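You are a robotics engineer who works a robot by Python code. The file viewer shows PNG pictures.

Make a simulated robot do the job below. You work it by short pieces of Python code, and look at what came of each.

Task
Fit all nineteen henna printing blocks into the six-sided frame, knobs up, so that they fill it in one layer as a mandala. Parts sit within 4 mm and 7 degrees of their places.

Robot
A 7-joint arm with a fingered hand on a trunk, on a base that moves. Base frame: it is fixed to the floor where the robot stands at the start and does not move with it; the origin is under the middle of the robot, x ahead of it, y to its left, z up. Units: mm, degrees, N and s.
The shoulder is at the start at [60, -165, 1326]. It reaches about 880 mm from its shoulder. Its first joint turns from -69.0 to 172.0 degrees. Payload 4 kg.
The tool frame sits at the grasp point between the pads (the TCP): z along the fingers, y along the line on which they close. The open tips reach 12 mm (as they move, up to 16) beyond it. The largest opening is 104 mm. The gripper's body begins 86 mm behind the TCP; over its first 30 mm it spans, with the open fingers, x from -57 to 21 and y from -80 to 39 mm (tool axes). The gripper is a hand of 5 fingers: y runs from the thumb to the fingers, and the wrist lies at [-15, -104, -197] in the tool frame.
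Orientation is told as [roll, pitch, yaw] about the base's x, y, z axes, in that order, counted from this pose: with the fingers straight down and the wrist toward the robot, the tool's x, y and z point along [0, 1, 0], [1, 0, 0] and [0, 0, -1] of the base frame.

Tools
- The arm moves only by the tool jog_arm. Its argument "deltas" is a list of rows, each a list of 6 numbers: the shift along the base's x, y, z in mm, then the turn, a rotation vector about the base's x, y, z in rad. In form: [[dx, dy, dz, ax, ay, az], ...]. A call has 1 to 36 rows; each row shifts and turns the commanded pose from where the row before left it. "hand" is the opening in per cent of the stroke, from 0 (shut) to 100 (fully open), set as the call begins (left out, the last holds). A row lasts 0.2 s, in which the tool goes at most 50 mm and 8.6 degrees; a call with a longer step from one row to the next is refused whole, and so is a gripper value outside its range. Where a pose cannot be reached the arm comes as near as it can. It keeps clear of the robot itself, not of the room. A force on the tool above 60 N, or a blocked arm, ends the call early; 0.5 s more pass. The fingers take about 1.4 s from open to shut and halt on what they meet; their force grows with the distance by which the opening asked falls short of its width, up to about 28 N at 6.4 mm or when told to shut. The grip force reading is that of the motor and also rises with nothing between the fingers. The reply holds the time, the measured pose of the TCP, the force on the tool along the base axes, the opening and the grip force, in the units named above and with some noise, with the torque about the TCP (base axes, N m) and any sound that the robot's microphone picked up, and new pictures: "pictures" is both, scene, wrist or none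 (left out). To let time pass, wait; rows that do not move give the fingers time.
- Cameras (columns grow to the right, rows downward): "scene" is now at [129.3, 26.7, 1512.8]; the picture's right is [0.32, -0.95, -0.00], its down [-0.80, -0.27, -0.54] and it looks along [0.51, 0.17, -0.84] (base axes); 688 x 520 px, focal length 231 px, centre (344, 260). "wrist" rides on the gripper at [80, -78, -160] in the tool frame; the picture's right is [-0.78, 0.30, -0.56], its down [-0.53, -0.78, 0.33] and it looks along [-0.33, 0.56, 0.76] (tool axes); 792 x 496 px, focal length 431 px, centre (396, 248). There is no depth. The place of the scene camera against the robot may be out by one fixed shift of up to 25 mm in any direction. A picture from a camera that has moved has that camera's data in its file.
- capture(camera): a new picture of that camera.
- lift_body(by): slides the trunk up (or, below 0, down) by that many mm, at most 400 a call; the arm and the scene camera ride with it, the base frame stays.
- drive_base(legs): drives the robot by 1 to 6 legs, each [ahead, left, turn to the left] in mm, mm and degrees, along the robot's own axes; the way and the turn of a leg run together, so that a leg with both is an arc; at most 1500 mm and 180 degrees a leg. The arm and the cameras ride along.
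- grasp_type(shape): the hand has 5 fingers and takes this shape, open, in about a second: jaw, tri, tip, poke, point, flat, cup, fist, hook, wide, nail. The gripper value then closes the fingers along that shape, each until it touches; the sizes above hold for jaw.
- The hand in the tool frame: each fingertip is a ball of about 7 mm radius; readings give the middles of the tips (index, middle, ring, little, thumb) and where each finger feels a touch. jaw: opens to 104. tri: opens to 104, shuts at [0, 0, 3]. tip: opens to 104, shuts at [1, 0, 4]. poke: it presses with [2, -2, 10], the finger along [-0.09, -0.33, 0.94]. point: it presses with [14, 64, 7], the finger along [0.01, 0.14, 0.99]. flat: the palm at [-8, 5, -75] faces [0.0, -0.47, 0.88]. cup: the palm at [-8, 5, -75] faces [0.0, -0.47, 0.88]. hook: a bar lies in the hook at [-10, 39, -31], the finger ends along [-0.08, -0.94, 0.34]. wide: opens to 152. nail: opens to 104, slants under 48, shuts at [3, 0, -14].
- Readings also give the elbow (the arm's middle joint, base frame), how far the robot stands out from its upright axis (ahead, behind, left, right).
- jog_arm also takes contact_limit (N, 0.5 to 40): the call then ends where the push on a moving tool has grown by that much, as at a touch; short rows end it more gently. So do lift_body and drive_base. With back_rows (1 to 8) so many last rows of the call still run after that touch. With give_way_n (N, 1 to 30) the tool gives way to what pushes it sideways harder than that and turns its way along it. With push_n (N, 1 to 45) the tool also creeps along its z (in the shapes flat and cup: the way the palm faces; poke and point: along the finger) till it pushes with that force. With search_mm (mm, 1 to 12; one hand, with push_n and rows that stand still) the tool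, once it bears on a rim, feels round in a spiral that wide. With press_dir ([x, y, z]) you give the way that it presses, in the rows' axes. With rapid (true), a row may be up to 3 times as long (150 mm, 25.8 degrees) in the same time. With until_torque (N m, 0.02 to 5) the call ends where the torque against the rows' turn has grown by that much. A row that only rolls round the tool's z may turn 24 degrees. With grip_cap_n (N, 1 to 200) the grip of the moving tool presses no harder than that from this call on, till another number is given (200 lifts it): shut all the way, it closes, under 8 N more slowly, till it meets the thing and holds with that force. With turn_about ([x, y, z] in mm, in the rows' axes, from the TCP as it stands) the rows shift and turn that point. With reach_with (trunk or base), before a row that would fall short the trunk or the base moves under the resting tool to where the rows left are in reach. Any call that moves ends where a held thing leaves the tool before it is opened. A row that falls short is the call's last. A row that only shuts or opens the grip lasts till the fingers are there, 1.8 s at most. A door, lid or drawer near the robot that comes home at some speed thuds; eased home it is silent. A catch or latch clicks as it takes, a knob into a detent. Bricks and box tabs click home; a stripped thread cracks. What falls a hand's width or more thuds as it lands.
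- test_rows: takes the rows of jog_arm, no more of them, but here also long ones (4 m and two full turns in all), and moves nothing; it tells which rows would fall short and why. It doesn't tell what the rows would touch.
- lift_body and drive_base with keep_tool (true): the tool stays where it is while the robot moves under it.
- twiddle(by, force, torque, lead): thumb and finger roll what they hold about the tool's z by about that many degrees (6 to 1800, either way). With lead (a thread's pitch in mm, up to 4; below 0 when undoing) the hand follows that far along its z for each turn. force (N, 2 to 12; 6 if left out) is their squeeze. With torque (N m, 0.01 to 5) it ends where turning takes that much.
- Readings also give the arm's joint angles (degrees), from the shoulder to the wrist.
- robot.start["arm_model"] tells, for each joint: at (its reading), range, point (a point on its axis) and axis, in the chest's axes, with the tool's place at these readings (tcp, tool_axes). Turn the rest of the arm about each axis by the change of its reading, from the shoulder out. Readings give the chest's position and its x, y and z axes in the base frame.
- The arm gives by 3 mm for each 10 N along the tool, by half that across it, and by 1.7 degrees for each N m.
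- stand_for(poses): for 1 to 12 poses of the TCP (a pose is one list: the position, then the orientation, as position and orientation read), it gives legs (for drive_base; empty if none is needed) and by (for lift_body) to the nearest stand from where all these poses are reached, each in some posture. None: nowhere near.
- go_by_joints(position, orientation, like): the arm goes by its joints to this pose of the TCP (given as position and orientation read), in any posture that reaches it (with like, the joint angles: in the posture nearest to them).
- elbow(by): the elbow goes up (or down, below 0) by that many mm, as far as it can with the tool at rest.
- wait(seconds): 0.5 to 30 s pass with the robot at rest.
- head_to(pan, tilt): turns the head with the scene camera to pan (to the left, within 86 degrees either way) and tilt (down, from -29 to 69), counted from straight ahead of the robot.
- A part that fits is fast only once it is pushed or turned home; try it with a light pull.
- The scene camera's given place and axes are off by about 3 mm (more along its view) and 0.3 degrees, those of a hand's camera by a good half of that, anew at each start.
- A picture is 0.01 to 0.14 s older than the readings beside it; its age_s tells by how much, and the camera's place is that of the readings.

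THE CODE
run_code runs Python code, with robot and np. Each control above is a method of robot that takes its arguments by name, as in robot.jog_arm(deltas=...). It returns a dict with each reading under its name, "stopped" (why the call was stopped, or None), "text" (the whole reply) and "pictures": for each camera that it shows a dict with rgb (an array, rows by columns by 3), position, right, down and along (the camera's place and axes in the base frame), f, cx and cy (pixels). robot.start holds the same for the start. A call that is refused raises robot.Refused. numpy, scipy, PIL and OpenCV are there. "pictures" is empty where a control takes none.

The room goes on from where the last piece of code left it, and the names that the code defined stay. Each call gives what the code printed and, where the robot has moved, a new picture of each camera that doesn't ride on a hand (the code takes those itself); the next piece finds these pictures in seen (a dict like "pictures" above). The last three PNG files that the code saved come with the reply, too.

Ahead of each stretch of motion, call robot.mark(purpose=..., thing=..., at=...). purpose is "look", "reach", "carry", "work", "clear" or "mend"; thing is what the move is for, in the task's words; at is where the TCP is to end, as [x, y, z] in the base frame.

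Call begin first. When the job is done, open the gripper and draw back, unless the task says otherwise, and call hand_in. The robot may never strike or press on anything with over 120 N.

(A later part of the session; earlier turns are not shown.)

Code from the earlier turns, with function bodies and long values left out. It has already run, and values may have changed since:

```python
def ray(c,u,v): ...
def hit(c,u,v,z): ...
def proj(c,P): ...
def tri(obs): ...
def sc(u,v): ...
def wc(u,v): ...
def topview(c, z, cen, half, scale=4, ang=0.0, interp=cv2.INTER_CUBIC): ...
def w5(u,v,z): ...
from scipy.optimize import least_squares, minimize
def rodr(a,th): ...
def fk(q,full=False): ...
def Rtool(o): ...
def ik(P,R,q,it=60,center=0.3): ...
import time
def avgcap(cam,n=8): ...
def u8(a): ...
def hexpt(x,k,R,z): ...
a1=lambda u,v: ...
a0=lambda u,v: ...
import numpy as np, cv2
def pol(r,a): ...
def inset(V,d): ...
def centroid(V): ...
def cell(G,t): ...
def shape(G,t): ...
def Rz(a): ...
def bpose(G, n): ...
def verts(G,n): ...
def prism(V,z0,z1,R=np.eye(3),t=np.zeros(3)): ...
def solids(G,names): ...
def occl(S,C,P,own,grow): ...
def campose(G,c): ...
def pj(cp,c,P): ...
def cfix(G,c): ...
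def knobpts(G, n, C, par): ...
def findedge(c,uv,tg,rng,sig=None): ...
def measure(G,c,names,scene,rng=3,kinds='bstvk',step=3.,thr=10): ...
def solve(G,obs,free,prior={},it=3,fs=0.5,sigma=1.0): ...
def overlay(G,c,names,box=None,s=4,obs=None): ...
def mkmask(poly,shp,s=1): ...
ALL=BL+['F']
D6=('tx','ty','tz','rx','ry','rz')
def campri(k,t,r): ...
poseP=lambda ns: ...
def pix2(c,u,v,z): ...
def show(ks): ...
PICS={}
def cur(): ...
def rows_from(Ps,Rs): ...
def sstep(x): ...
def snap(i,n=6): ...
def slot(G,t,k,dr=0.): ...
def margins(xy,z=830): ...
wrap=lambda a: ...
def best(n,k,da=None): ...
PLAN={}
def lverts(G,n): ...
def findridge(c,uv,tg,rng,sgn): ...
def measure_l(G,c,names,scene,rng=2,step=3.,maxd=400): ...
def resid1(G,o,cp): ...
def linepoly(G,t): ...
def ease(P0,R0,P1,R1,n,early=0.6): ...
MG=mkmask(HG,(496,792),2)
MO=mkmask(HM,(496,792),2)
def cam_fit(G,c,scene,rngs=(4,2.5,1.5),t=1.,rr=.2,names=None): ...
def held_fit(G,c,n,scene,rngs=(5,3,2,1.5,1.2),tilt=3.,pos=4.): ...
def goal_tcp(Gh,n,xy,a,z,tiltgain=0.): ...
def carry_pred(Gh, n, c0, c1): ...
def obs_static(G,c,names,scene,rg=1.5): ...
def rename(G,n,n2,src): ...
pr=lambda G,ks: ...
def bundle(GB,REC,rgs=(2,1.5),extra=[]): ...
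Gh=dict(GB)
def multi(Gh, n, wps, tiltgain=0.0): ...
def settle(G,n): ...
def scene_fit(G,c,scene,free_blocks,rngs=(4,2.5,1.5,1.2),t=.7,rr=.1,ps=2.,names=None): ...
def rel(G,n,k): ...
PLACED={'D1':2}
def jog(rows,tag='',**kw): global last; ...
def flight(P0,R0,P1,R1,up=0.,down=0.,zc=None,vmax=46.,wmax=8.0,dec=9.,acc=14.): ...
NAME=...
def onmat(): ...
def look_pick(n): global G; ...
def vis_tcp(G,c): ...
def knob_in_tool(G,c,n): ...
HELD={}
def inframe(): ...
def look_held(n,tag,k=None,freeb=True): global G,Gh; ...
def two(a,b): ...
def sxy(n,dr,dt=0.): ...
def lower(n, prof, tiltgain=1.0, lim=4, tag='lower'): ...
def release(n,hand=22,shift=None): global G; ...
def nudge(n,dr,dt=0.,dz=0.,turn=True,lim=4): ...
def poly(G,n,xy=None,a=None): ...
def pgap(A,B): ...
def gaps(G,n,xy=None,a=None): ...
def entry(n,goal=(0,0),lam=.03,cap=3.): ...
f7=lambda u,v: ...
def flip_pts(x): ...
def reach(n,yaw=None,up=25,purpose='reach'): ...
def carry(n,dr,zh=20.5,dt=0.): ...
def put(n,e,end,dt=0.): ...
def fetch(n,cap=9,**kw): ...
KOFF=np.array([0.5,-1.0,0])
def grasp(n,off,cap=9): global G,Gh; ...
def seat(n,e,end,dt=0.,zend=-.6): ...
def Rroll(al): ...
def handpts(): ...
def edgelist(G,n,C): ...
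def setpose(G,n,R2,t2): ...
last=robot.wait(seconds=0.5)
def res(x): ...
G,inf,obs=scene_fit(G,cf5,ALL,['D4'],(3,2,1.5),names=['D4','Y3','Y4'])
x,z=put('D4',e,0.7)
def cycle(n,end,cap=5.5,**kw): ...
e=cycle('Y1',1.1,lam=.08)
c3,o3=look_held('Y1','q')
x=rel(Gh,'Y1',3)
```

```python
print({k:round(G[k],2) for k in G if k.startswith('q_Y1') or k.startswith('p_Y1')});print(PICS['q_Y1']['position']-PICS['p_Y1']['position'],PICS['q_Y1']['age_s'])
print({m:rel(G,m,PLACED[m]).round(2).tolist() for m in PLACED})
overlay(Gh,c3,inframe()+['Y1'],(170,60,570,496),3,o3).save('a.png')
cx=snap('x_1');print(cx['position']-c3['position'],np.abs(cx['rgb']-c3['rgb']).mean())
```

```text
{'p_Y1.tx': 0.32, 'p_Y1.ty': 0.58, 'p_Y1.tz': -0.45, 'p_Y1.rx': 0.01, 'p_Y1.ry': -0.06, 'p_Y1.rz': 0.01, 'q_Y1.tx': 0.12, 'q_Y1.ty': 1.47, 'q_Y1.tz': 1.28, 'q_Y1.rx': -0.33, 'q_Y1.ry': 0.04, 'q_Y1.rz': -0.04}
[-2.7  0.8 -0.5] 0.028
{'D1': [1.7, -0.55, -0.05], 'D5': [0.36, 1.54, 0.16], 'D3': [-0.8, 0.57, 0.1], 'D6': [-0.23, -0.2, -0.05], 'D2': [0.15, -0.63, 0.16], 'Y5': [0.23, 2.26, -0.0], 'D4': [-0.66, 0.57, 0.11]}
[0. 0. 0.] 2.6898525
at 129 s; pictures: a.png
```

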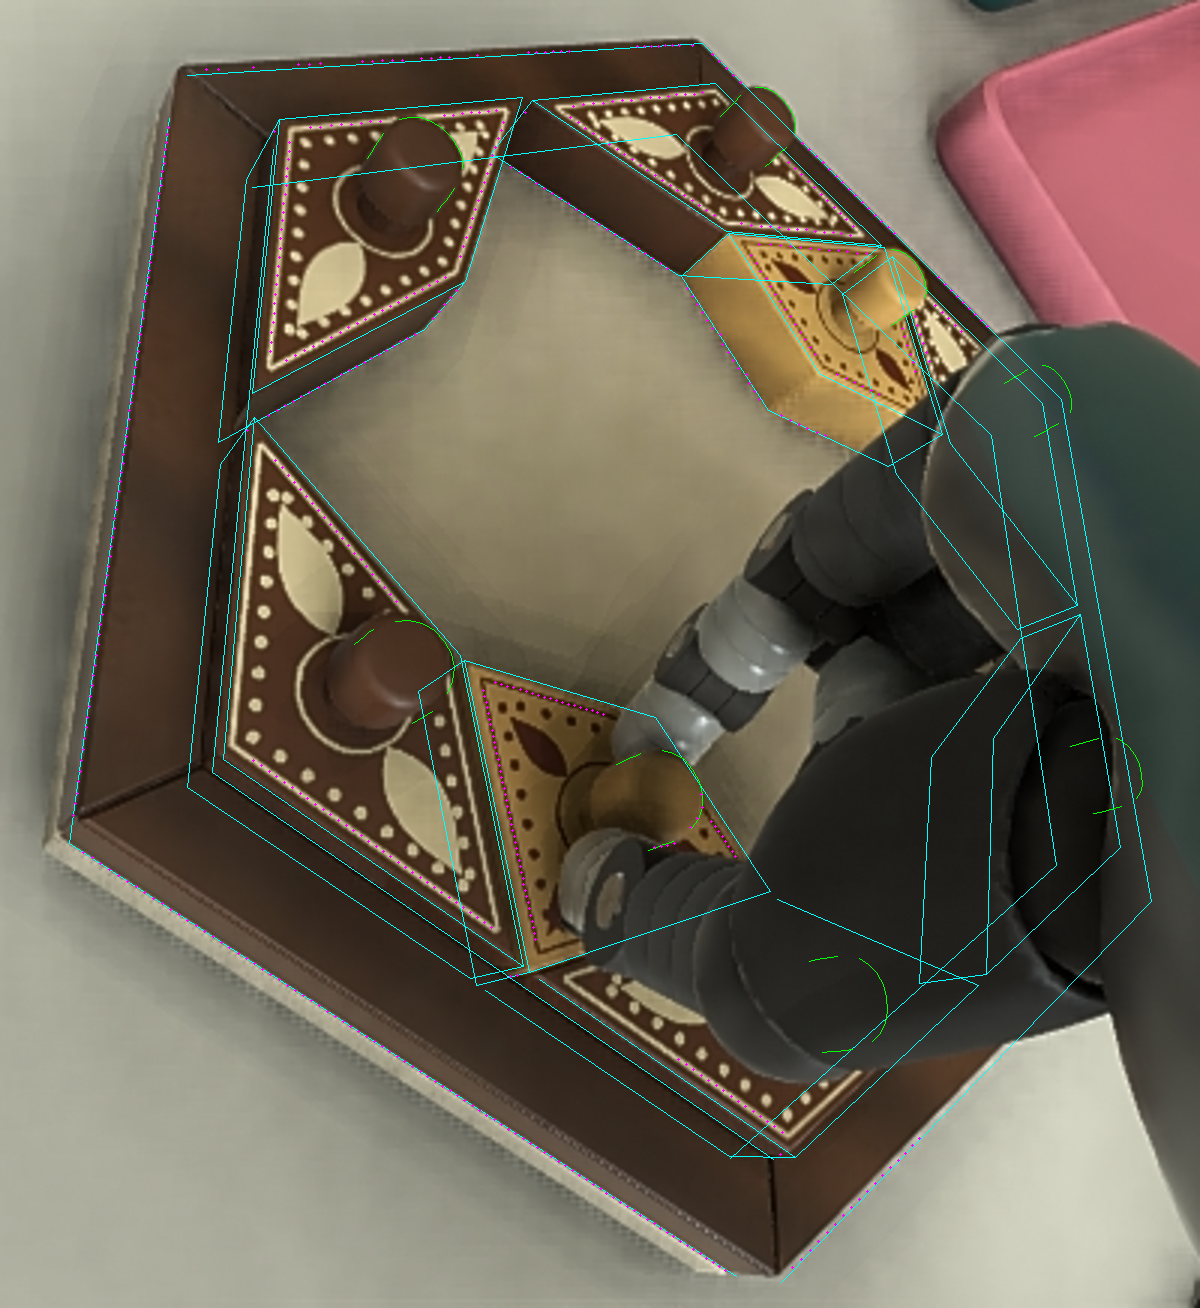

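```python
def setrel(G,n,k,x):
    xy,a=slot(G,n[0],k,x[0]);xy=xy+pol(x[1],a+90);G[n+'.x'],G[n+'.y'],G[n+'.a']=xy[0],xy[1],a+x[2]
for m,x in {'D1':[-.35,-.25,0],'D2':[-.15,-.15,0],'D5':[-.7,.14,.22],'D3':[-.37,-.04,-.03],'D6':[-.2,-.25,0],'Y5':[0,.6,.06],'D4':[-.66,.57,.11]}.items(): setrel(G,m,PLACED[m],x)
def score(G,c,names,scene):
    obs=measure(G,c,names,scene,1.2,'bv')+measure_l(G,c,names,scene,1.2)
    if not obs: return 0
    cp=campose(G,c);return float(sum((o['w']*np.exp(-.5*(resid1(G,o,cp)/.5)**2)).sum() for o in obs))
def cam_fit(G,c,scene,rngs=None,t=1.,rr=.1,names=None):
    nm=names or scene;pri=campri(c['id'],max(t,1.),rr);res=[]
    for st in ((0,0),(1.6,0),(-1.6,0),(0,1.6),(0,-1.6)):
        G2=G|{k:0. for k in pri}|{c['id']+'.tx':st[0],c['id']+'.ty':st[1]}
        try:
            for i,rg in enumerate((4,2.5,1.5)):
                obs=measure(G2,c,nm,scene,rg,'bv',5.)+measure_l(G2,c,nm,scene,rg,5.)
                p2={k:v for k,v in pri.items() if i>0 or '.t' in k}
                G2,inf=solve(G2,obs,list(p2),p2,it=1,fs=max(.4,rg/3))
        except ValueError: continue
        res.append((score(G2,c,nm,scene),G2,inf,obs))
    if not res: raise ValueError('nothing seen')
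    return max(res,key=lambda r:r[0])[1:]
def scene_fit(G,c,scene,free_blocks,rngs=None,t=1.,rr=.1,ps=2.,names=None):
    nm=names or scene
    G,inf,obs=cam_fit(G,c,scene,None,t,rr,nm)
    pri={**campri(c['id'],t,rr),**{k:(G[k],ps) for k in poseP(free_blocks)}}
    for rg in (3,2,1.5,1.2):
        obs=measure(G,c,nm,scene,rg,'bv')+measure_l(G,c,nm,scene,rg)
        G,inf=solve(G,obs,list(pri),pri,it=1,fs=max(.35,rg/3),sigma=.5)
    return G,inf,obs
t0=time.time()
c3,o3=look_held('Y1','q2');print(gaps(Gh,'Y1'),time.time()-t0)
print({k:round(G[k],2) for k in G if k.startswith('q2_Y1')})
print({m:rel(G,m,PLACED[m]).round(2).tolist() for m in PLACED})
overlay(Gh,c3,inframe()+['Y1'],(170,60,570,496),2.5,o3).save('a.png')
```

```text
in slot [0.33 0.92 0.28] z -0.01 tilt -0.13 -0.18 slip [-0.    0.01  0.02  0.03  0.08 -0.02] fit 0.07 679 0.03 0.99 78 vis-cmd [ 3.9  -0.45 -1.07] [-0.28  0.07 -0.11]
{'F': 0.03, 'D6': 0.08, 'D2': 1.42} 4.695323467254639
{'q2_Y1.tx': 1.44, 'q2_Y1.ty': -0.78, 'q2_Y1.tz': 0.09, 'q2_Y1.rx': -0.08, 'q2_Y1.ry': -0.07, 'q2_Y1.rz': 0.02}
{'D1': [-0.38, -0.32, 0.03], 'D5': [-0.72, 0.09, 0.23], 'D3': [-0.5, 0.08, 0.0], 'D6': [-0.1, -0.22, -0.03], 'D2': [-0.14, 0.03, -0.02], 'Y5': [-0.04, 0.61, 0.03], 'D4': [-0.66, 0.57, 0.11]}
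at 129 s; pictures: a.png
```

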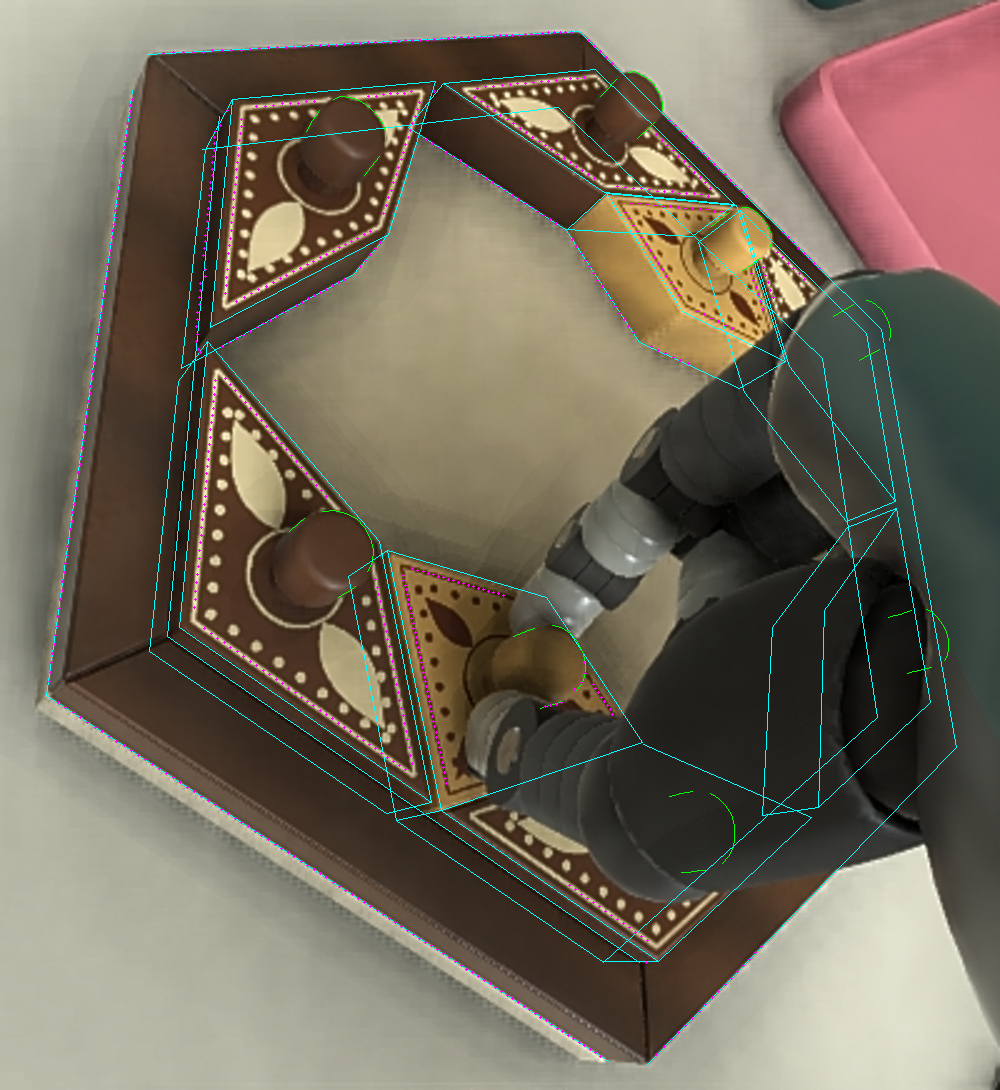

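```python
c4,o4=release('Y1')
def cycle(n,end,cap=5.5,**kw):
    e=fetch(n,cap=cap,**kw)
    x=rel(Gh,n,PLAN[n][0])
    if abs(x[0]-e[0])>4 or abs(x[1]-e[1])>4 or abs(x[2])>6 or Gh[n+'.z']-G['zf']<17.8: print('CHECK hover');return e
    x,z=put(n,e,end)
    if z<1.1 and x[0]>-.6 and abs(x[1])<1.3 and abs(x[2])<2:
        c4,o4=release(n);overlay(G,c4,inframe(),None,1.5).save('a.png')
    else: print('CHECK seat')
    return e
import os
def grasp_quiet(): pass
e=cycle('Y2',1.4,lam=.08)
os.remove('g.png')
```

```text
open t130.2 pos [467.7 444.8 822.3] ori [0.2, -0.6, 49.7] err [ 3.57 -1.04 -1.44] [-0.27  0.01 -0.18] F [0.29, 0.26, 0.41] gap 26.1 grip 0.0 
  placed {'D1': [-0.37, -0.29, 0.03], 'D5': [-0.73, 0.2, 0.21], 'D2': [-0.13, 0.04, -0.01], 'Y5': [-0.06, 0.63, 0.01], 'Y1': [0.36, 0.75, 0.66]} fit 0.06 697
 reach Y2 t133.4 pos [724.8 240.9 819.6] ori [-0.2, -0.2, 15.2] err [ 3.93 -0.62 -2.44] [-0.36 -0.08  0.02] F [0.1, -0.7, -0.1] gap 25.5 grip 0.0 
 knob in tool [ 0.34 -1.78  2.11] fit 0.061 64 cam [ 0.24 -0.41 -0.4  -0.03 -0.03 -0.  ]
 close t134.9 pos [724.5 241.1 820.6] ori [-0.2, -0.3, 15.2] err [ 3.63 -0.42 -1.44] [-0.34 -0.18  0.02] F [0.09, -0.22, 0.25] gap 9.2 grip 5.4 
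  tips [1.4, 11.3, 3.4] [-0.1, -13.3, 3.7] [[0.7, 6.9, 3.9], [0.1, -7.0, 3.2]]
  shift in tool [-0.66  0.89  0.13] turn 0.59 tilt 0.35 0.07 fit 0.041 0.99 111 knob [ 0.06 -0.54  2.24]
  entry [-2.75  0.  ] {'F': 3.11, 'D1': 2.84, 'D2': 3.02, 'Y1': 2.98}
 carry Y2 t138.9 pos [455.  509.7 844.3] ori [0.1, -0.5, 62.2] err [ 2.38 -0.75 -1.49] [ 0.22 -0.2  -0.21] F [0.0, -0.2, -0.6] gap 7.9 grip 5.7 
  tips [1.4, 11.3, 3.4] [-0.1, -13.3, 3.7] [[1.5, 6.0, 3.7], [-0.2, -7.2, 3.0]]
  in slot [-1.14  0.93 -0.42] z 21.47 tilt -0.37 1.22 slip [-0.48 -0.62 -0.25 -0.26 -0.95  0.81] fit 0.07 468 0.05 0.97 113 vis-cmd [ 2.84 -0.59 -1.17] [ 0.1  -0.1  -0.21]
  knob [ 0.06 -0.73  2.49]
  gaps {'F': 1.49, 'D1': 2.39, 'D2': 0.99, 'Y1': 1.76}
 lower Y2 t140.6 pos [452.6 510.7 823.6] ori [-0.9, -1.3, 62.6] err [ 2.77 -1.18 -0.12] [ 0.09 -0.24 -0.24] F [1.7, -0.7, 2.7] gap 8.0 grip 5.7 
  in slot [0.46 0.05 1.44] z 0.27 tilt 0.02 0.3 slip [ 0.59 -0.21  0.01  1.41  0.23  0.33] fit 0.06 430 0.04 1.0 57 vis-cmd [ 3.1  -0.6  -0.31] [-0.1  -0.13 -0.19]
  gaps {'F': -0.09, 'D1': 0.14, 'D2': 0.26, 'Y1': 2.94}
 open t142.1 pos [452.  511.5 822.5] ori [-0.8, -1.2, 62.6] err [ 2.17 -0.38 -1.22] [ 0.05 -0.1  -0.24] F [0.47, -0.27, 0.96] gap 26.6 grip 0.0 
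  placed {'D1': [-0.28, -0.31, 0.02], 'D2': [-0.14, -0.1, 0.06], 'D4': [-0.73, 0.76, -0.05], 'Y1': [0.33, 0.64, 0.52], 'Y2': [0.17, 0.01, 1.33]} fit 0.05 426
at 142 s; pictures: scene, a.png
```

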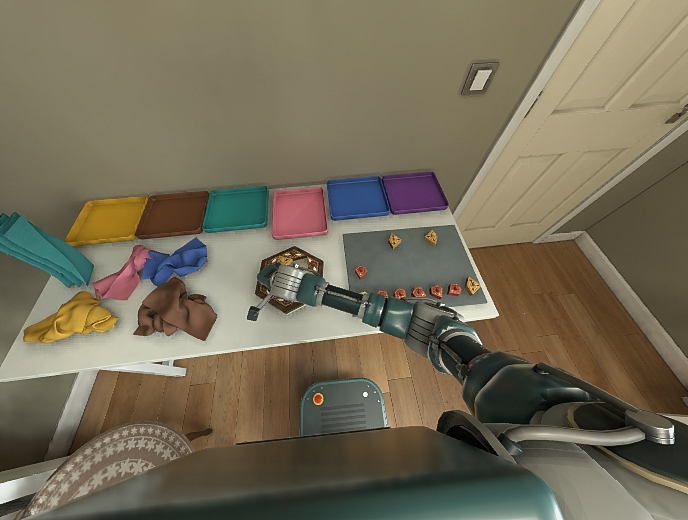

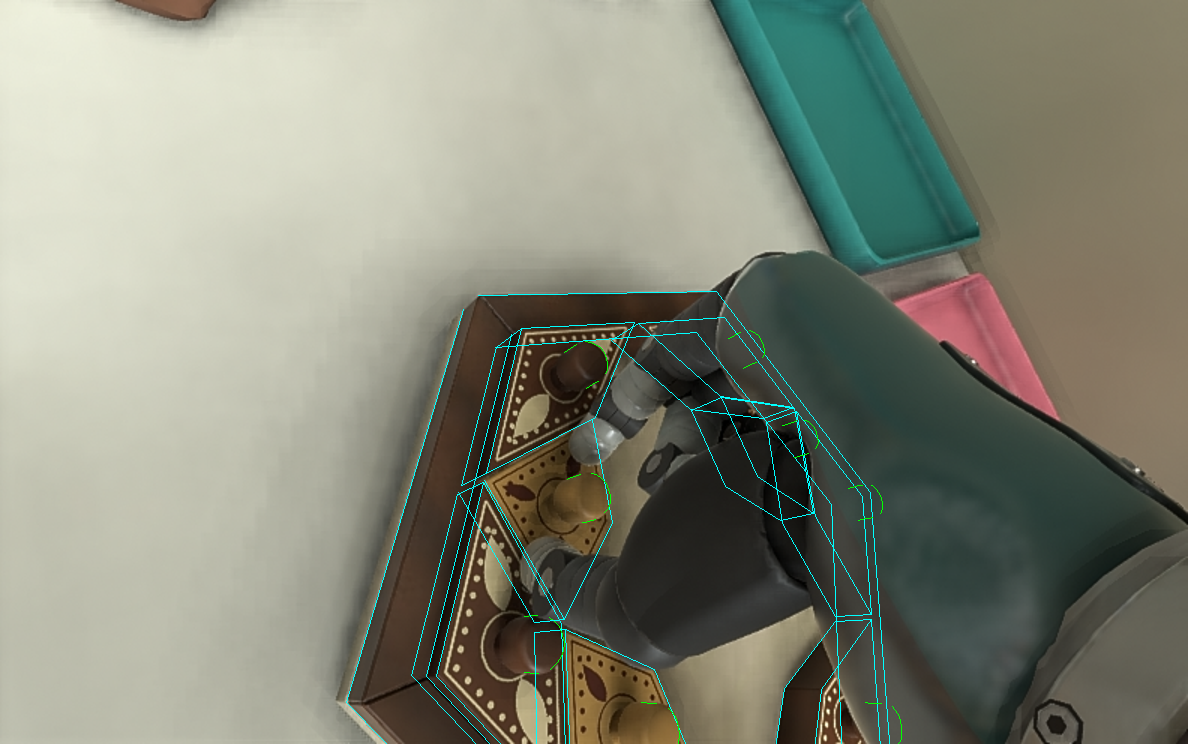

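```python
e=cycle('Y3',1.1,lam=.06)
os.remove('g.png')
```

```text
reach Y3 t145.7 pos [748.  174.7 819. ] ori [-0.1, 0.0, 10.2] err [ 2.44  0.54 -2.82] [-0.16 -0.12 -0.04] F [0.6, -0.8, 0.4] gap 24.6 grip 0.0 
 knob in tool [-0.68 -0.82  2.5 ] fit 0.12 108 cam [-0.49  0.35  0.52 -0.07  0.01 -0.01]
 trim t146.2 pos [746.9 171.9 818.3] ori [-0.1, 0.0, 10.2] err [ 0.96 -1.13 -3.53] [-0.16 -0.12 -0.04] F [1.0, -0.2, 0.6] gap 24.6 grip 0.1 
 close t147.3 pos [747. 172. 818.] ori [-0.1, 0.0, 10.2] err [ 1.06 -1.03 -3.83] [-0.16 -0.12 -0.04] F [0.16, -0.02, 0.56] gap 11.8 grip 5.5 
  tips [1.4, 9.0, 3.9] [0.4, -14.1, 3.2] [[2.3, 4.9, 3.7], [1.1, -9.1, 2.5]]
  shift in tool [-0.21 -0.1   0.31] turn 0.11 tilt 0.46 -0.34 fit 0.059 0.99 153 knob [ 1.44 -1.58  2.11]
  entry [-3.5  -0.25] {'F': 3.86, 'D3': 3.41, 'Y5': 2.6, 'D4': 2.55}
 carry Y3 t151.2 pos [577.1 472.4 846.1] ori [-0.2, 0.1, 69.7] err [ 2.52 -1.68  0.33] [-0.11 -0.25 -0.15] F [-0.6, -0.2, 0.1] gap 8.7 grip 6.0 
  tips [1.4, 9.0, 3.9] [0.4, -14.1, 3.2] [[1.2, 4.7, 3.6], [1.0, -8.0, 2.2]]
  in slot [-2.77 -2.12 -0.6 ] z 23.06 tilt -0.71 0.21 slip [-0.02 -0.06 -0.53 -0.46 -1.    0.11] fit 0.09 1107 0.08 0.99 154 vis-cmd [ 1.96 -1.75  0.57] [-0.24 -0.21 -0.16]
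  knob [ 1.55 -1.18  2.64]
  gaps {'F': 3.13, 'D3': 4.12, 'Y5': 4.31, 'D4': 0.87}
 lower Y3 t153.5 pos [581.2 474.3 822.4] ori [-0.3, -0.6, 70.2] err [ 2.42 -0.34  0.27] [-0.19 -0.38 -0.26] F [-1.2, 0.7, 1.7] gap 8.6 grip 5.3 STOP:stopped in row 8: the force on the tool changed by as much as was asked; the commanded pose now lies on the row's line, as far along as the tool got
  in slot [ 0.42  0.94 -0.03] z -0.52 tilt 0.45 0.23 slip [-0.5   0.17  0.05  0.1   0.51  0.34] fit 0.08 1051 0.05 0.99 149 vis-cmd [-0.4  -0.46  0.33] [-0.1   0.05 -0.03]
  gaps {'F': -0.06, 'D3': -0.06, 'Y5': 2.07, 'D4': 1.26}
 open t155.0 pos [581.6 473.8 820.9] ori [-0.3, -0.6, 70.0] err [ 0.4 -0.5 -1.5] [ 0.   0.  -0.2] F [-0.12, 0.16, 0.88] gap 27.5 grip 5.6 
  placed {'D1': [-0.48, -0.17, -0.01], 'D5': [-0.82, -0.03, 0.19], 'D3': [-0.26, -0.38, -0.01], 'D6': [0.28, 0.07, -0.23], 'Y5': [0.03, 0.3, 0.01], 'D4': [-0.2, 0.52, -0.13], 'Y1': [0.57, 0.84, 0.66], 'Y2': [0.2, 0.33, 1.4], 'Y3': [0.35, 0.56, -0.0]} fit 0.08 1131
at 155 s; pictures: scene, a.png
```

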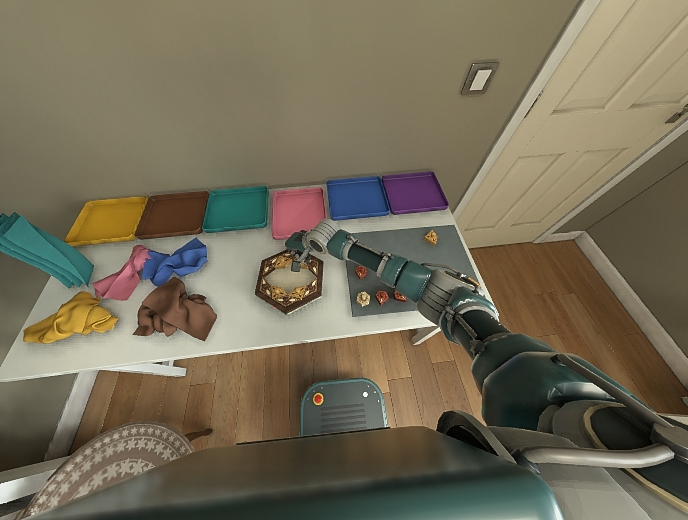

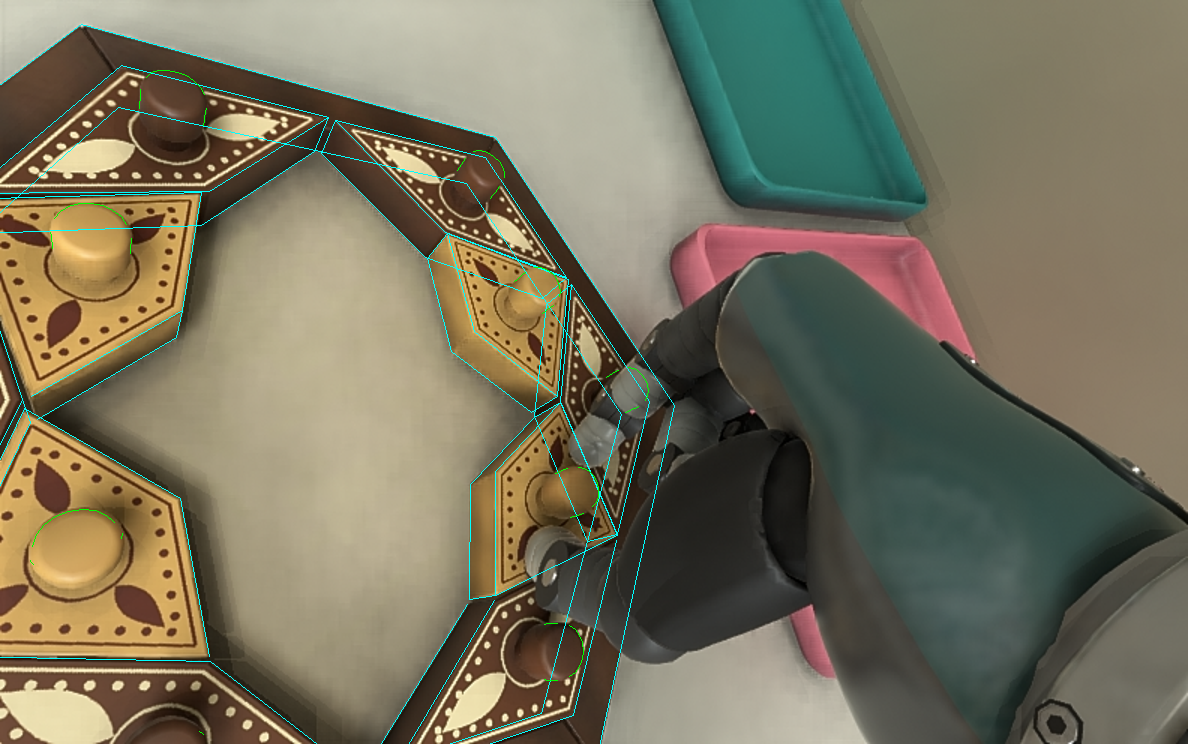

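```python
print(last['fingertips'],last.get('touch'))
ZG=821.
e=cycle('Y4',1.0,lam=.06)
os.remove('g.png')
```

```text
[[0.2, 16.6, 3.3], [-8.1, -3.8, -49.1], [-25.0, -7.3, -57.2], [-37.3, -8.2, -62.6], [0.8, -18.3, 1.7]] None
 reach Y4 t159.5 pos [796.7  40.4 822.2] ori [0.1, 0.1, 50.3] err [ 1.58 -0.88 -0.3 ] [-0.02  0.14  0.1 ] F [-0.5, -0.6, 0.3] gap 24.8 grip 0.2 
 knob in tool [ 1.58 -1.32  5.56] fit 0.08 87 cam [-0.17  0.15 -1.46 -0.04 -0.    0.  ]
 trim t160.0 pos [794.5  40.8 820.4] ori [0.1, 0.2, 50.3] err [ 0.43 -0.93  1.26] [-0.09  0.2   0.1 ] F [0.2, 0.1, 0.0] gap 24.8 grip 0.1 
 close t161.5 pos [794.6  40.9 820.4] ori [0.1, 0.1, 50.3] err [ 0.53 -0.83  1.26] [-0.02  0.14  0.1 ] F [0.11, -0.03, 0.11] gap 11.6 grip 5.7 
  tips [1.0, 11.9, 3.3] [0.3, -13.3, 1.9] [[-1.0, 7.8, 3.1], [0.2, -6.7, 2.6]]
  shift in tool [0.93 0.26 1.33] turn -0.32 tilt -0.58 0.66 fit 0.062 0.96 137 knob [-0.37  0.1   2.16]
  entry [-3.   0.5] {'F': 3.36, 'D1': 2.43, 'D5': 2.76, 'Y5': 2.5, 'Y2': 2.53}
 carry Y4 t167.4 pos [501.6 552.1 844.3] ori [0.5, -0.1, 50.4] err [ 0.44 -0.27  0.2 ] [0.39 0.32 0.29] F [-1.0, -0.5, 0.2] gap 11.5 grip 5.9 
  tips [1.0, 11.9, 3.3] [0.3, -13.3, 1.9] [[-0.1, 6.7, 4.3], [-0.4, -6.9, 2.4]]
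  in slot [-2.82  0.66 -0.65] z 22.22 tilt -0.58 1.36 slip [-0.14 -0.09 -0.31 -0.61 -0.25  0.38] fit 0.12 517 0.06 0.98 125 vis-cmd [ 0.12 -0.21  1.24] [0.25 0.55 0.25]
  knob [-0.4   0.15  2.47]
  gaps {'F': 3.18, 'D1': 1.77, 'D5': 2.87, 'Y5': 3.0, 'Y2': 1.87}
 lower Y4 t169.3 pos [501.4 556.4 821.5] ori [-0.5, -1.5, 50.9] err [1.15 0.45 0.21] [0.25 0.02 0.13] F [1.2, -1.5, 0.8] gap 11.5 grip 5.5 
  in slot [ 0.28 -0.57  0.89] z -0.5 tilt 0.28 -0.18 slip [ 0.06 -0.14 -0.06  1.03  0.42  0.32] fit 0.08 502 0.04 1.0 85 vis-cmd [ 0.5  -0.59  1.39] [0.1  0.06 0.12]
  gaps {'F': 0.08, 'D1': 0.69, 'D5': -0.14, 'Y5': 1.79, 'Y2': 3.24}
 open t170.6 pos [499.8 556.1 821.7] ori [-0.5, -1.5, 50.9] err [-0.45  0.15  0.41] [0.25 0.02 0.13] F [0.23, -0.43, 1.0] gap 22.2 grip 0.0 
  placed {'D1': [-0.34, -0.52, -0.01], 'Y2': [0.13, 0.02, 1.33], 'Y3': [-1.41, 2.31, -0.74], 'Y4': [0.19, 0.19, 0.55]} fit 0.08 538
at 171 s; pictures: scene, a.png
```

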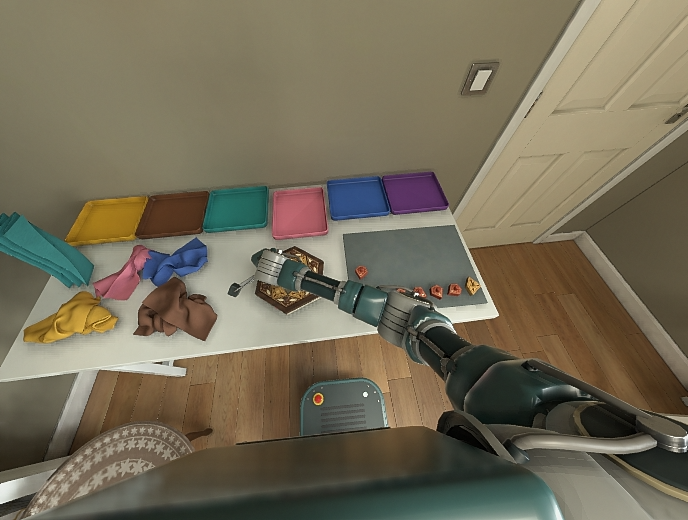

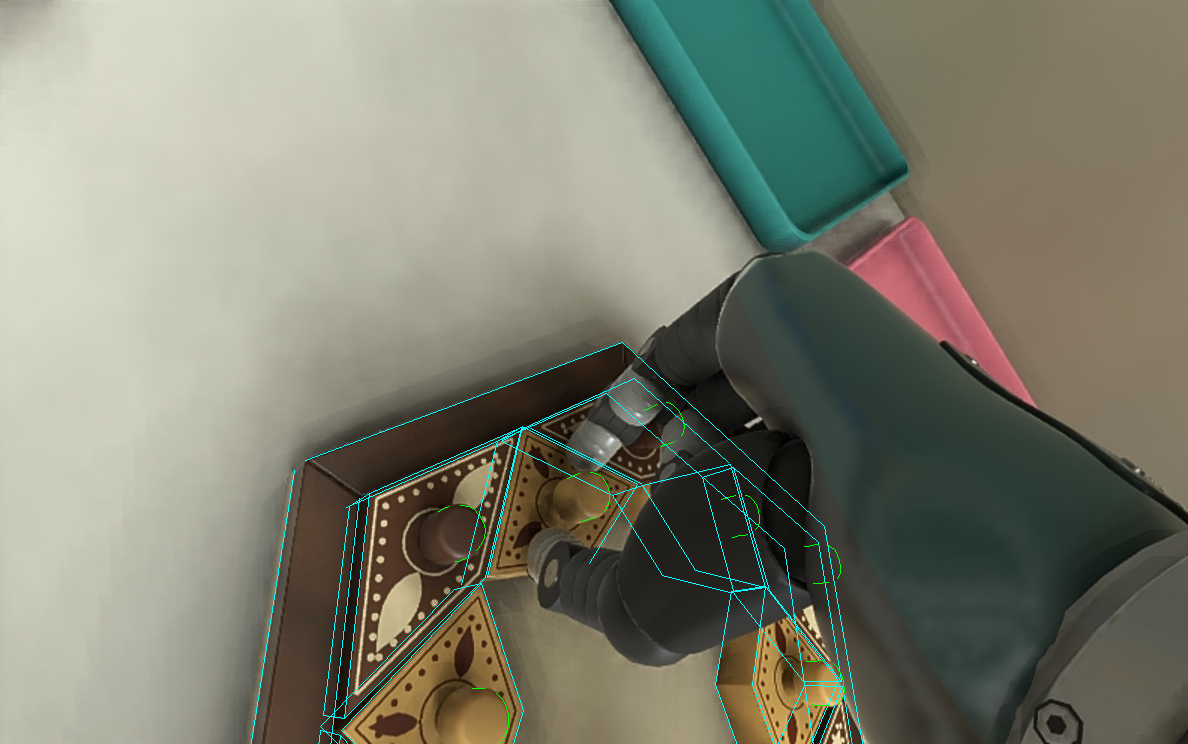

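```python
c4=PICS['r_Y4'];G2=dict(G);setrel(G2,'Y3',5,[.35,.56,0])
two(overlay(G,c4,['F','Y3','D3','D4'],(460,390,600,496),6),overlay(G2,c4,['F','Y3','D3','D4'],(460,390,600,496),6)).save('a.png')
print(score(G,c4,['Y3'],inframe()),score(G2,c4,['Y3'],inframe()))
print({m:rel(G,m,PLACED[m]).round(2).tolist() for m in PLACED})
```

```text
66.67792007258628 24.222248035160362
{'D1': [-0.34, -0.52, -0.01], 'D5': [-0.3, 0.01, 0.29], 'D3': [0.05, -0.24, -0.03], 'D6': [0.28, 0.07, -0.23], 'D2': [-0.07, 0.06, -0.02], 'Y5': [0.01, 0.45, 0.04], 'D4': [-0.47, 1.09, 0.03], 'Y1': [0.57, 0.84, 0.66], 'Y2': [0.13, 0.02, 1.33], 'Y3': [-1.41, 2.31, -0.74], 'Y4': [0.19, 0.19, 0.55]}
at 171 s; pictures: a.png
```

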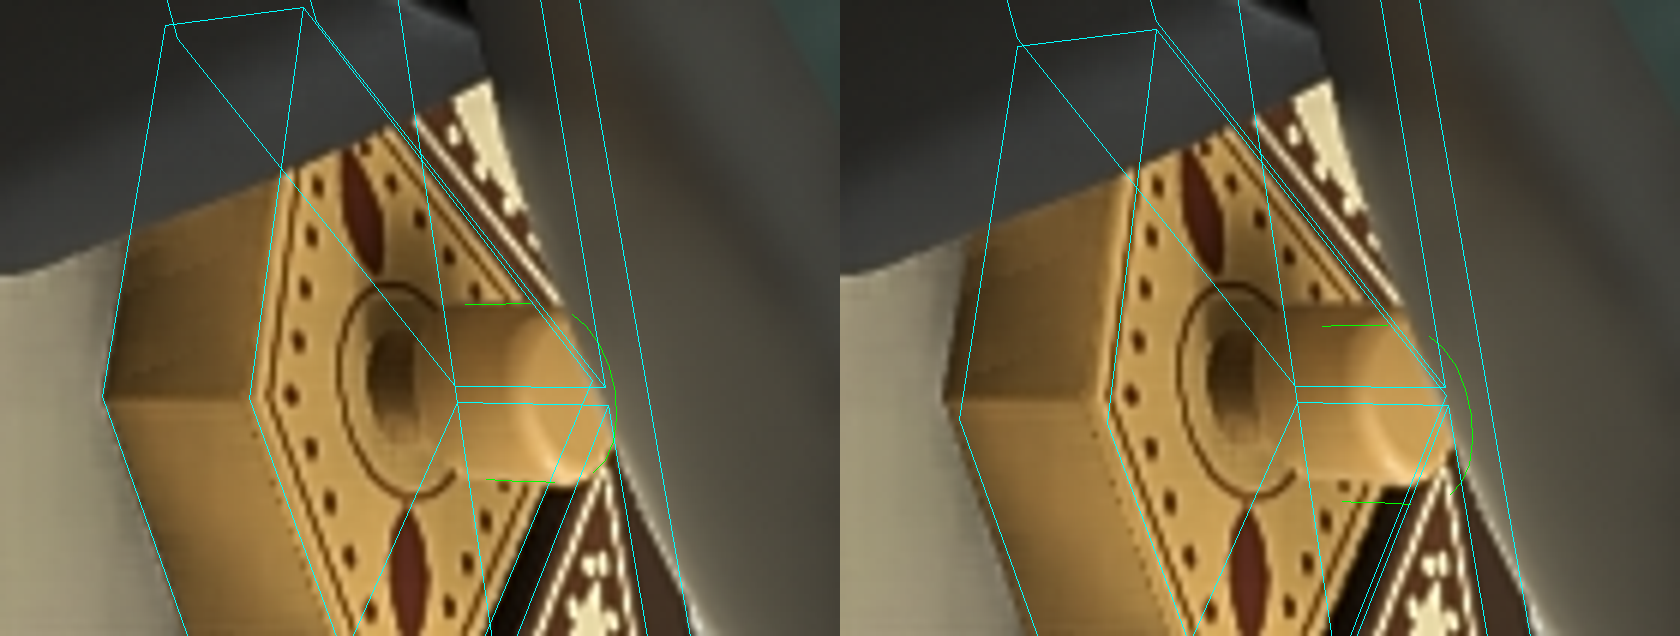

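```python
def release(n,hand=22):
    global G
    P=cur()[0];robot.mark(purpose='clear',thing=NAME[n[0]],at=[float(P[0]),float(P[1]),float(P[2]+25)])
    jog([[0,0,z_,0,0,0] for z_ in (0.01,.3,.8,1.2,1.2)],'open',hand=hand)
    print('  tips',last['fingertips'][0],last['fingertips'][4],last.get('touch'))
    c=snap('r_'+n);c['mask']=MO|MG
    G=G|{n+s:Gh[n+s] for s in('.x','.y','.a')}|{'on_'+n:'zf'};PLACED[n]=PLAN[n][0]
    G,inf,obs=scene_fit(G,c,inframe(),list(PLACED),ps=1.)
    seen_={o['n'] for o in obs if len(o['q'])>15}
    print('  placed',{m:rel(G,m,PLACED[m]).round(1).tolist() for m in PLACED if m in seen_ or m==n},'fit',round(inf['med'],2),inf['n'],'knob',knob_in_tool(G,c,n))
    return c,obs
def reach(n,yaw=None,up=22,purpose='reach'):
    yaw=PLAN[n][1] if yaw is None else yaw
    R1=Rtool([0,0,yaw]);P1=np.array([G[n+'.x'],G[n+'.y'],ZG])-R1@KOFF
    robot.mark(purpose=purpose,thing=NAME[n[0]],at=[float(x) for x in P1])
    rows,Ps=flight(*cur(),P1,R1,up,28,zc=875,dec=7,acc=11)
    tr=robot.test_rows(deltas=rows)['text']
    if 'every row is in reach' not in tr: print(tr);raise RuntimeError('reach')
    r=jog(rows,'reach '+n)
    if r['stopped']: raise RuntimeError(r['stopped'])
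    return look_pick(n)
def grasp(n,off,cap=5.5):
    global G,Gh
    P,R=cur();d=off-KOFF;d[2]=off[2]-2.8 if off[2]>3.9 else 0
    if abs(d[0])>1.4 or abs(d[1])>2.5 or d[2]>0:
        d[1]*=.5;jog([list(map(float,R@d))+[0,0,0]],'trim')
    jog([[0]*6],'close',hand=0,grip_cap_n=cap)
    if last['gripper_force']<3.5:
        globals()['last']=robot.wait(seconds=.5);print('  grip',last['gripper_force'])
    print('  tips',last['fingertips'][0],last['fingertips'][4],[t for t in last.get('touch',[]) if t])
    c=snap('g_'+n);c['mask']=MG
    G,inf,_=scene_fit(G,c,ALL,[n],ps=1.5) if False else cam_or_copy(G,c,n)
    Gh=dict(G);Gh['on_'+n]=None;Gh[n+'.z']=G['zm'];Gh[n+'.rx']=Gh[n+'.ry']=0.
    Gh,inf,obs=held_best(Gh,c,n,ALL)
    sh=R.T@np.array([Gh[n+'.x']-G[n+'.x'],Gh[n+'.y']-G[n+'.y'],Gh[n+'.z']-G['zm']])
    print('  shift in tool',sh,'turn',round(Gh[n+'.a']-G[n+'.a'],2),'tilt',round(Gh[n+'.rx'],2),round(Gh[n+'.ry'],2),'fit',round(inf['med'],3),round(inf['inl'],2),inf['n'],'knob',knob_in_tool(Gh,c,n))
    HELD['c']=c;return c,obs
def cam_or_copy(G,c,n):
    try:
        G2,inf,obs=cam_fit(G,c,ALL,names=[m for m in ALL if m!=n])
        if inf['n']>40 and inf['med']<.2: return G2,inf,obs
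    except ValueError: pass
    return G|{c['id']+'.'+s:G['b_'+n+'.'+s] for s in D6},None,None
def held_best(G0,c,n,scene,pos=3.):
    res=[]
    for dx,dy in ((0,0),(1.5,0),(-1.5,0),(0,1.5),(0,-1.5)):
        try:
            G2,inf,obs=held_fit(G0|{n+'.x':G0[n+'.x']+dx,n+'.y':G0[n+'.y']+dy},c,n,scene,(3,2,1.5,1.2),tilt=1.5,pos=pos)
            res.append((score(G2,c,[n],scene),G2,inf,obs))
        except ValueError: pass
    return max(res,key=lambda r:r[0])[1:]
_seat=seat
def seat(n,e,end,dt=0.): return _seat(n,e,end,dt,-.3)
e=cycle('Y6',1.0,lam=.06)
```

```text
reach Y6 t175.9 pos [ 628.1 -100.9  820.1] ori [0.3, 0.0, 39.7] err [-1.19 -1.19 -0.49] [ 0.48  0.17 -0.17] F [-0.6, -0.2, -0.7] gap 22.8 grip 0.1 
 knob in tool [0.94 0.56 2.7 ] fit 0.092 380 cam [-0.11 -0.8  -0.55  0.16 -0.08 -0.04]
 close t177.2 pos [ 628.4 -100.7  820.8] ori [0.3, 0.0, 39.7] err [-0.89 -0.99  0.21] [ 0.48  0.17 -0.17] F [0.05, 0.15, 0.26] gap 10.6 grip 5.6 
  tips [1.1, 10.8, 3.8] [0.3, -13.2, 2.5] [[0.6, 6.4, 3.6], [-0.2, -7.4, 3.7]]
  shift in tool [ 0.7  -1.28  0.02] turn 2.05 tilt -0.15 0.41 fit 0.071 1.0 131 knob [ 0.89 -0.53  2.46]
  entry [-2.    0.25] {'F': 2.36, 'D6': 3.03, 'D4': 2.3, 'Y1': 2.12, 'Y3': 2.38}
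 carry Y6 t182.0 pos [531.9 430.3 845.5] ori [0.2, 0.1, 40.8] err [-1.08  0.58  1.27] [ 0.34  0.19 -0.04] F [0.2, 0.0, 0.7] gap 10.1 grip 5.6 
  tips [1.1, 10.8, 3.8] [0.3, -13.2, 2.5] [[1.0, 5.9, 4.0], [-0.7, -7.1, 2.2]]
  in slot [-1.9   0.04 -0.49] z 21.52 tilt -1.27 1.41 slip [-0.52 -0.1  -0.2  -0.63 -0.9   0.75] fit 0.08 1276 0.07 0.99 129 vis-cmd [-1.04  0.38  0.58] [0.17 0.39 0.06]
  knob [ 1.24 -0.44  2.67]
  gaps {'F': 2.26, 'D6': 2.29, 'D4': 2.18, 'Y1': 1.65, 'Y3': 2.65}
 lower Y6 t184.6 pos [533.  426.2 824. ] ori [-0.1, -1.8, 41.4] err [ 0.15 -0.02  1.56] [ 0.08 -0.04  0.07] F [-0.4, -0.3, -0.4] gap 10.1 grip 5.6 
  in slot [0.05 0.56 0.07] z 0.57 tilt 1.74 1.51 slip [-0.88  1.22 -0.3   0.02  1.94  1.8 ] fit 0.09 1298 0.05 0.99 92 vis-cmd [0.03 0.34 1.76] [-0.03  0.1   0.13]
  gaps {'F': 0.31, 'D6': 1.57, 'D4': 0.46, 'Y1': 2.06, 'Y3': 3.93}
 open t186.9 pos [534.1 426.  826.1] ori [-0.1, -1.8, 41.4] err [ 1.25 -0.22  0.15] [ 0.08 -0.04  0.07] F [-0.7, 0.3, 0.1] gap 24.0 grip 0.0 
  tips [-0.4, 18.8, 3.6] [-0.3, -18.4, 2.7] None
  placed {'D1': [-0.4, -0.4, 0.0], 'D5': [-0.6, 0.1, 0.1], 'D3': [-0.3, -0.0, 0.1], 'D6': [-0.1, -0.1, -0.1], 'D2': [-0.2, 0.1, -0.0], 'Y5': [0.0, 0.7, 0.0], 'Y1': [0.3, 0.7, 0.7], 'Y2': [0.2, 0.1, 1.3], 'Y3': [-1.6, 2.1, -0.5], 'Y4': [0.1, 0.3, 0.6], 'Y6': [0.4, 0.3, 0.5]} fit 0.09 1342 knob [ 3.28 -1.04  6.13]
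at 187 s; pictures: scene, a.png
```

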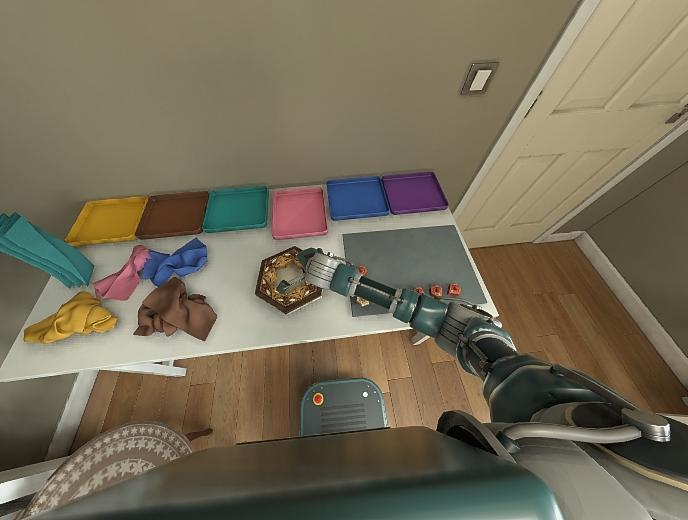

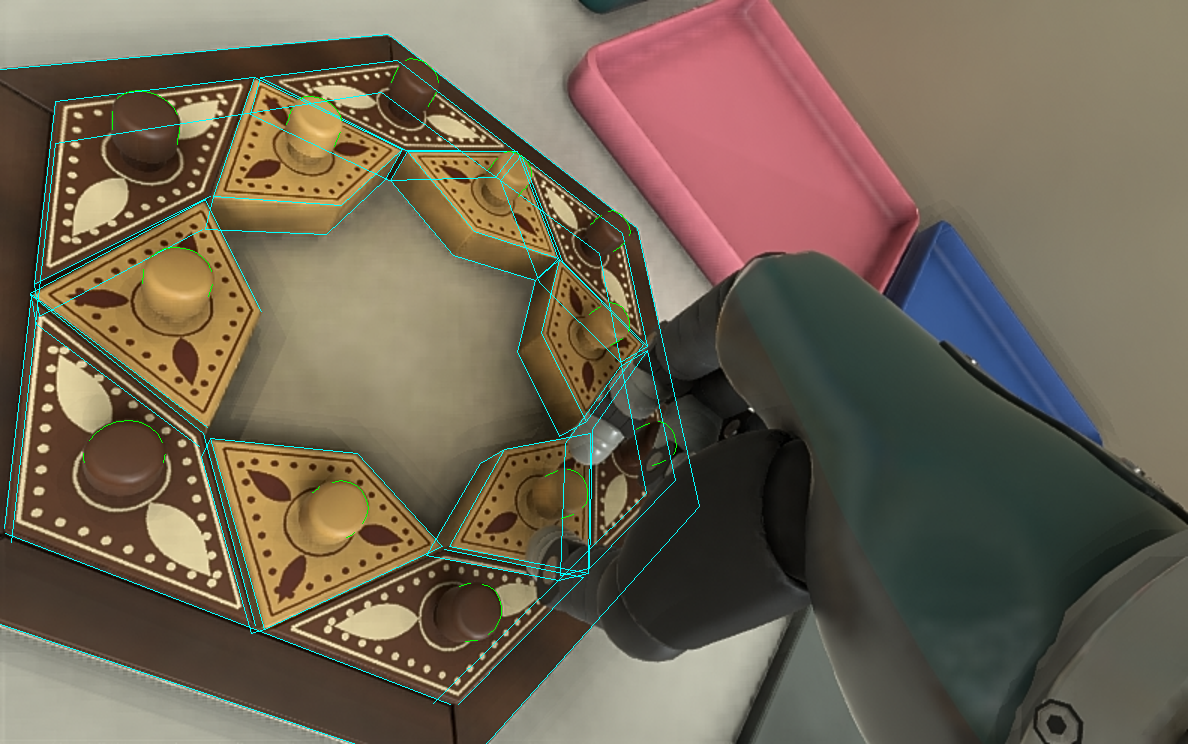

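```python
PLAN.update(P4=(0,-20.),P1=(3,32.),P2=(2,92.),P3=(5,18.),P5=(4,20.),P6=(1,100.))
def entry(n,goal=(0,0),lam=.03,cap=3.):
    def f(x):
        xy,a=sxy(n,x[0],x[1]);g=np.array(list(gaps(G,n,xy,a).values())+[cap])
        return np.log(np.exp(-g*4).sum())/4+lam*((x[0]-goal[0])**2+(x[1]-goal[1])**2)
    grid=[(a,b) for a in np.arange(-6,3,.5) for b in np.arange(-4,4.01,.5)]
    x=min(grid,key=f);x=minimize(f,x,method='Nelder-Mead',options=dict(xatol=.05,fatol=.005,initial_simplex=np.array(x)+[[0,0],[.4,0],[0,.4]])).x
    print('  entry',np.array(x),gaps(G,n,*sxy(n,*x)));return x
e=fetch('P4',cap=5.5,lam=.04)
```

```text
reach P4 t190.0 pos [561.4  69.6 818.4] ori [0.3, -0.1, -19.9] err [ 1.37 -0.59 -2.45] [ 0.25 -0.29  0.17] F [0.4, -0.5, 3.7] gap 24.1 grip 0.1 
 knob in tool [-0.   -0.38  1.84] fit 0.122 242 cam [-0.63  0.51 -0.23 -0.12 -0.07  0.  ]
 close t190.9 pos [561.9  69.6 818.8] ori [0.2, -0.2, -20.0] err [ 1.87 -0.59 -2.05] [ 0.13 -0.35  0.07] F [0.32, -0.28, 3.24] gap 10.7 grip 1.6 
  grip 5.4
  tips [0.9, 7.5, 3.4] [0.0, -16.7, 2.7] [[1.6, 5.1, 7.2], [0.9, -12.8, 4.5]]
  shift in tool [ 0.12 -1.79  0.09] turn 1.75 tilt 0.03 -0.16 fit 0.051 0.95 41 knob [-0.13 -1.69  1.83]
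  entry [-4.64  1.54] {'D3': 6.19, 'Y5': 3.19, 'Y3': 3.03}
 carry P4 t196.4 pos [549.6 503.6 845.3] ori [0.3, 0.0, 96.8] err [1.57 0.71 0.73] [ 0.04  0.35 -0.25] F [-0.6, 0.9, -0.6] gap 8.8 grip 3.4 
  tips [2.3, 8.2, 3.4] [0.0, -16.7, 2.7] [[-0.2, 3.4, 4.1], [0.1, -11.1, 3.4]]
  in slot [-3.84 -1.46 -1.81] z 22.36 tilt -2.26 -0.17 slip [ 0.53 -3.11 -0.39 -1.57 -2.34 -0.19] fit 0.07 1146 0.11 0.99 100 vis-cmd [ 1.39 -0.13  0.65] [-0.1   0.27 -0.15]
  knob [-0.33 -3.72  2.24]
  gaps {'D3': 5.71, 'Y5': 4.71, 'Y3': -0.12}
at 196 s; pictures: scene, a.png
```

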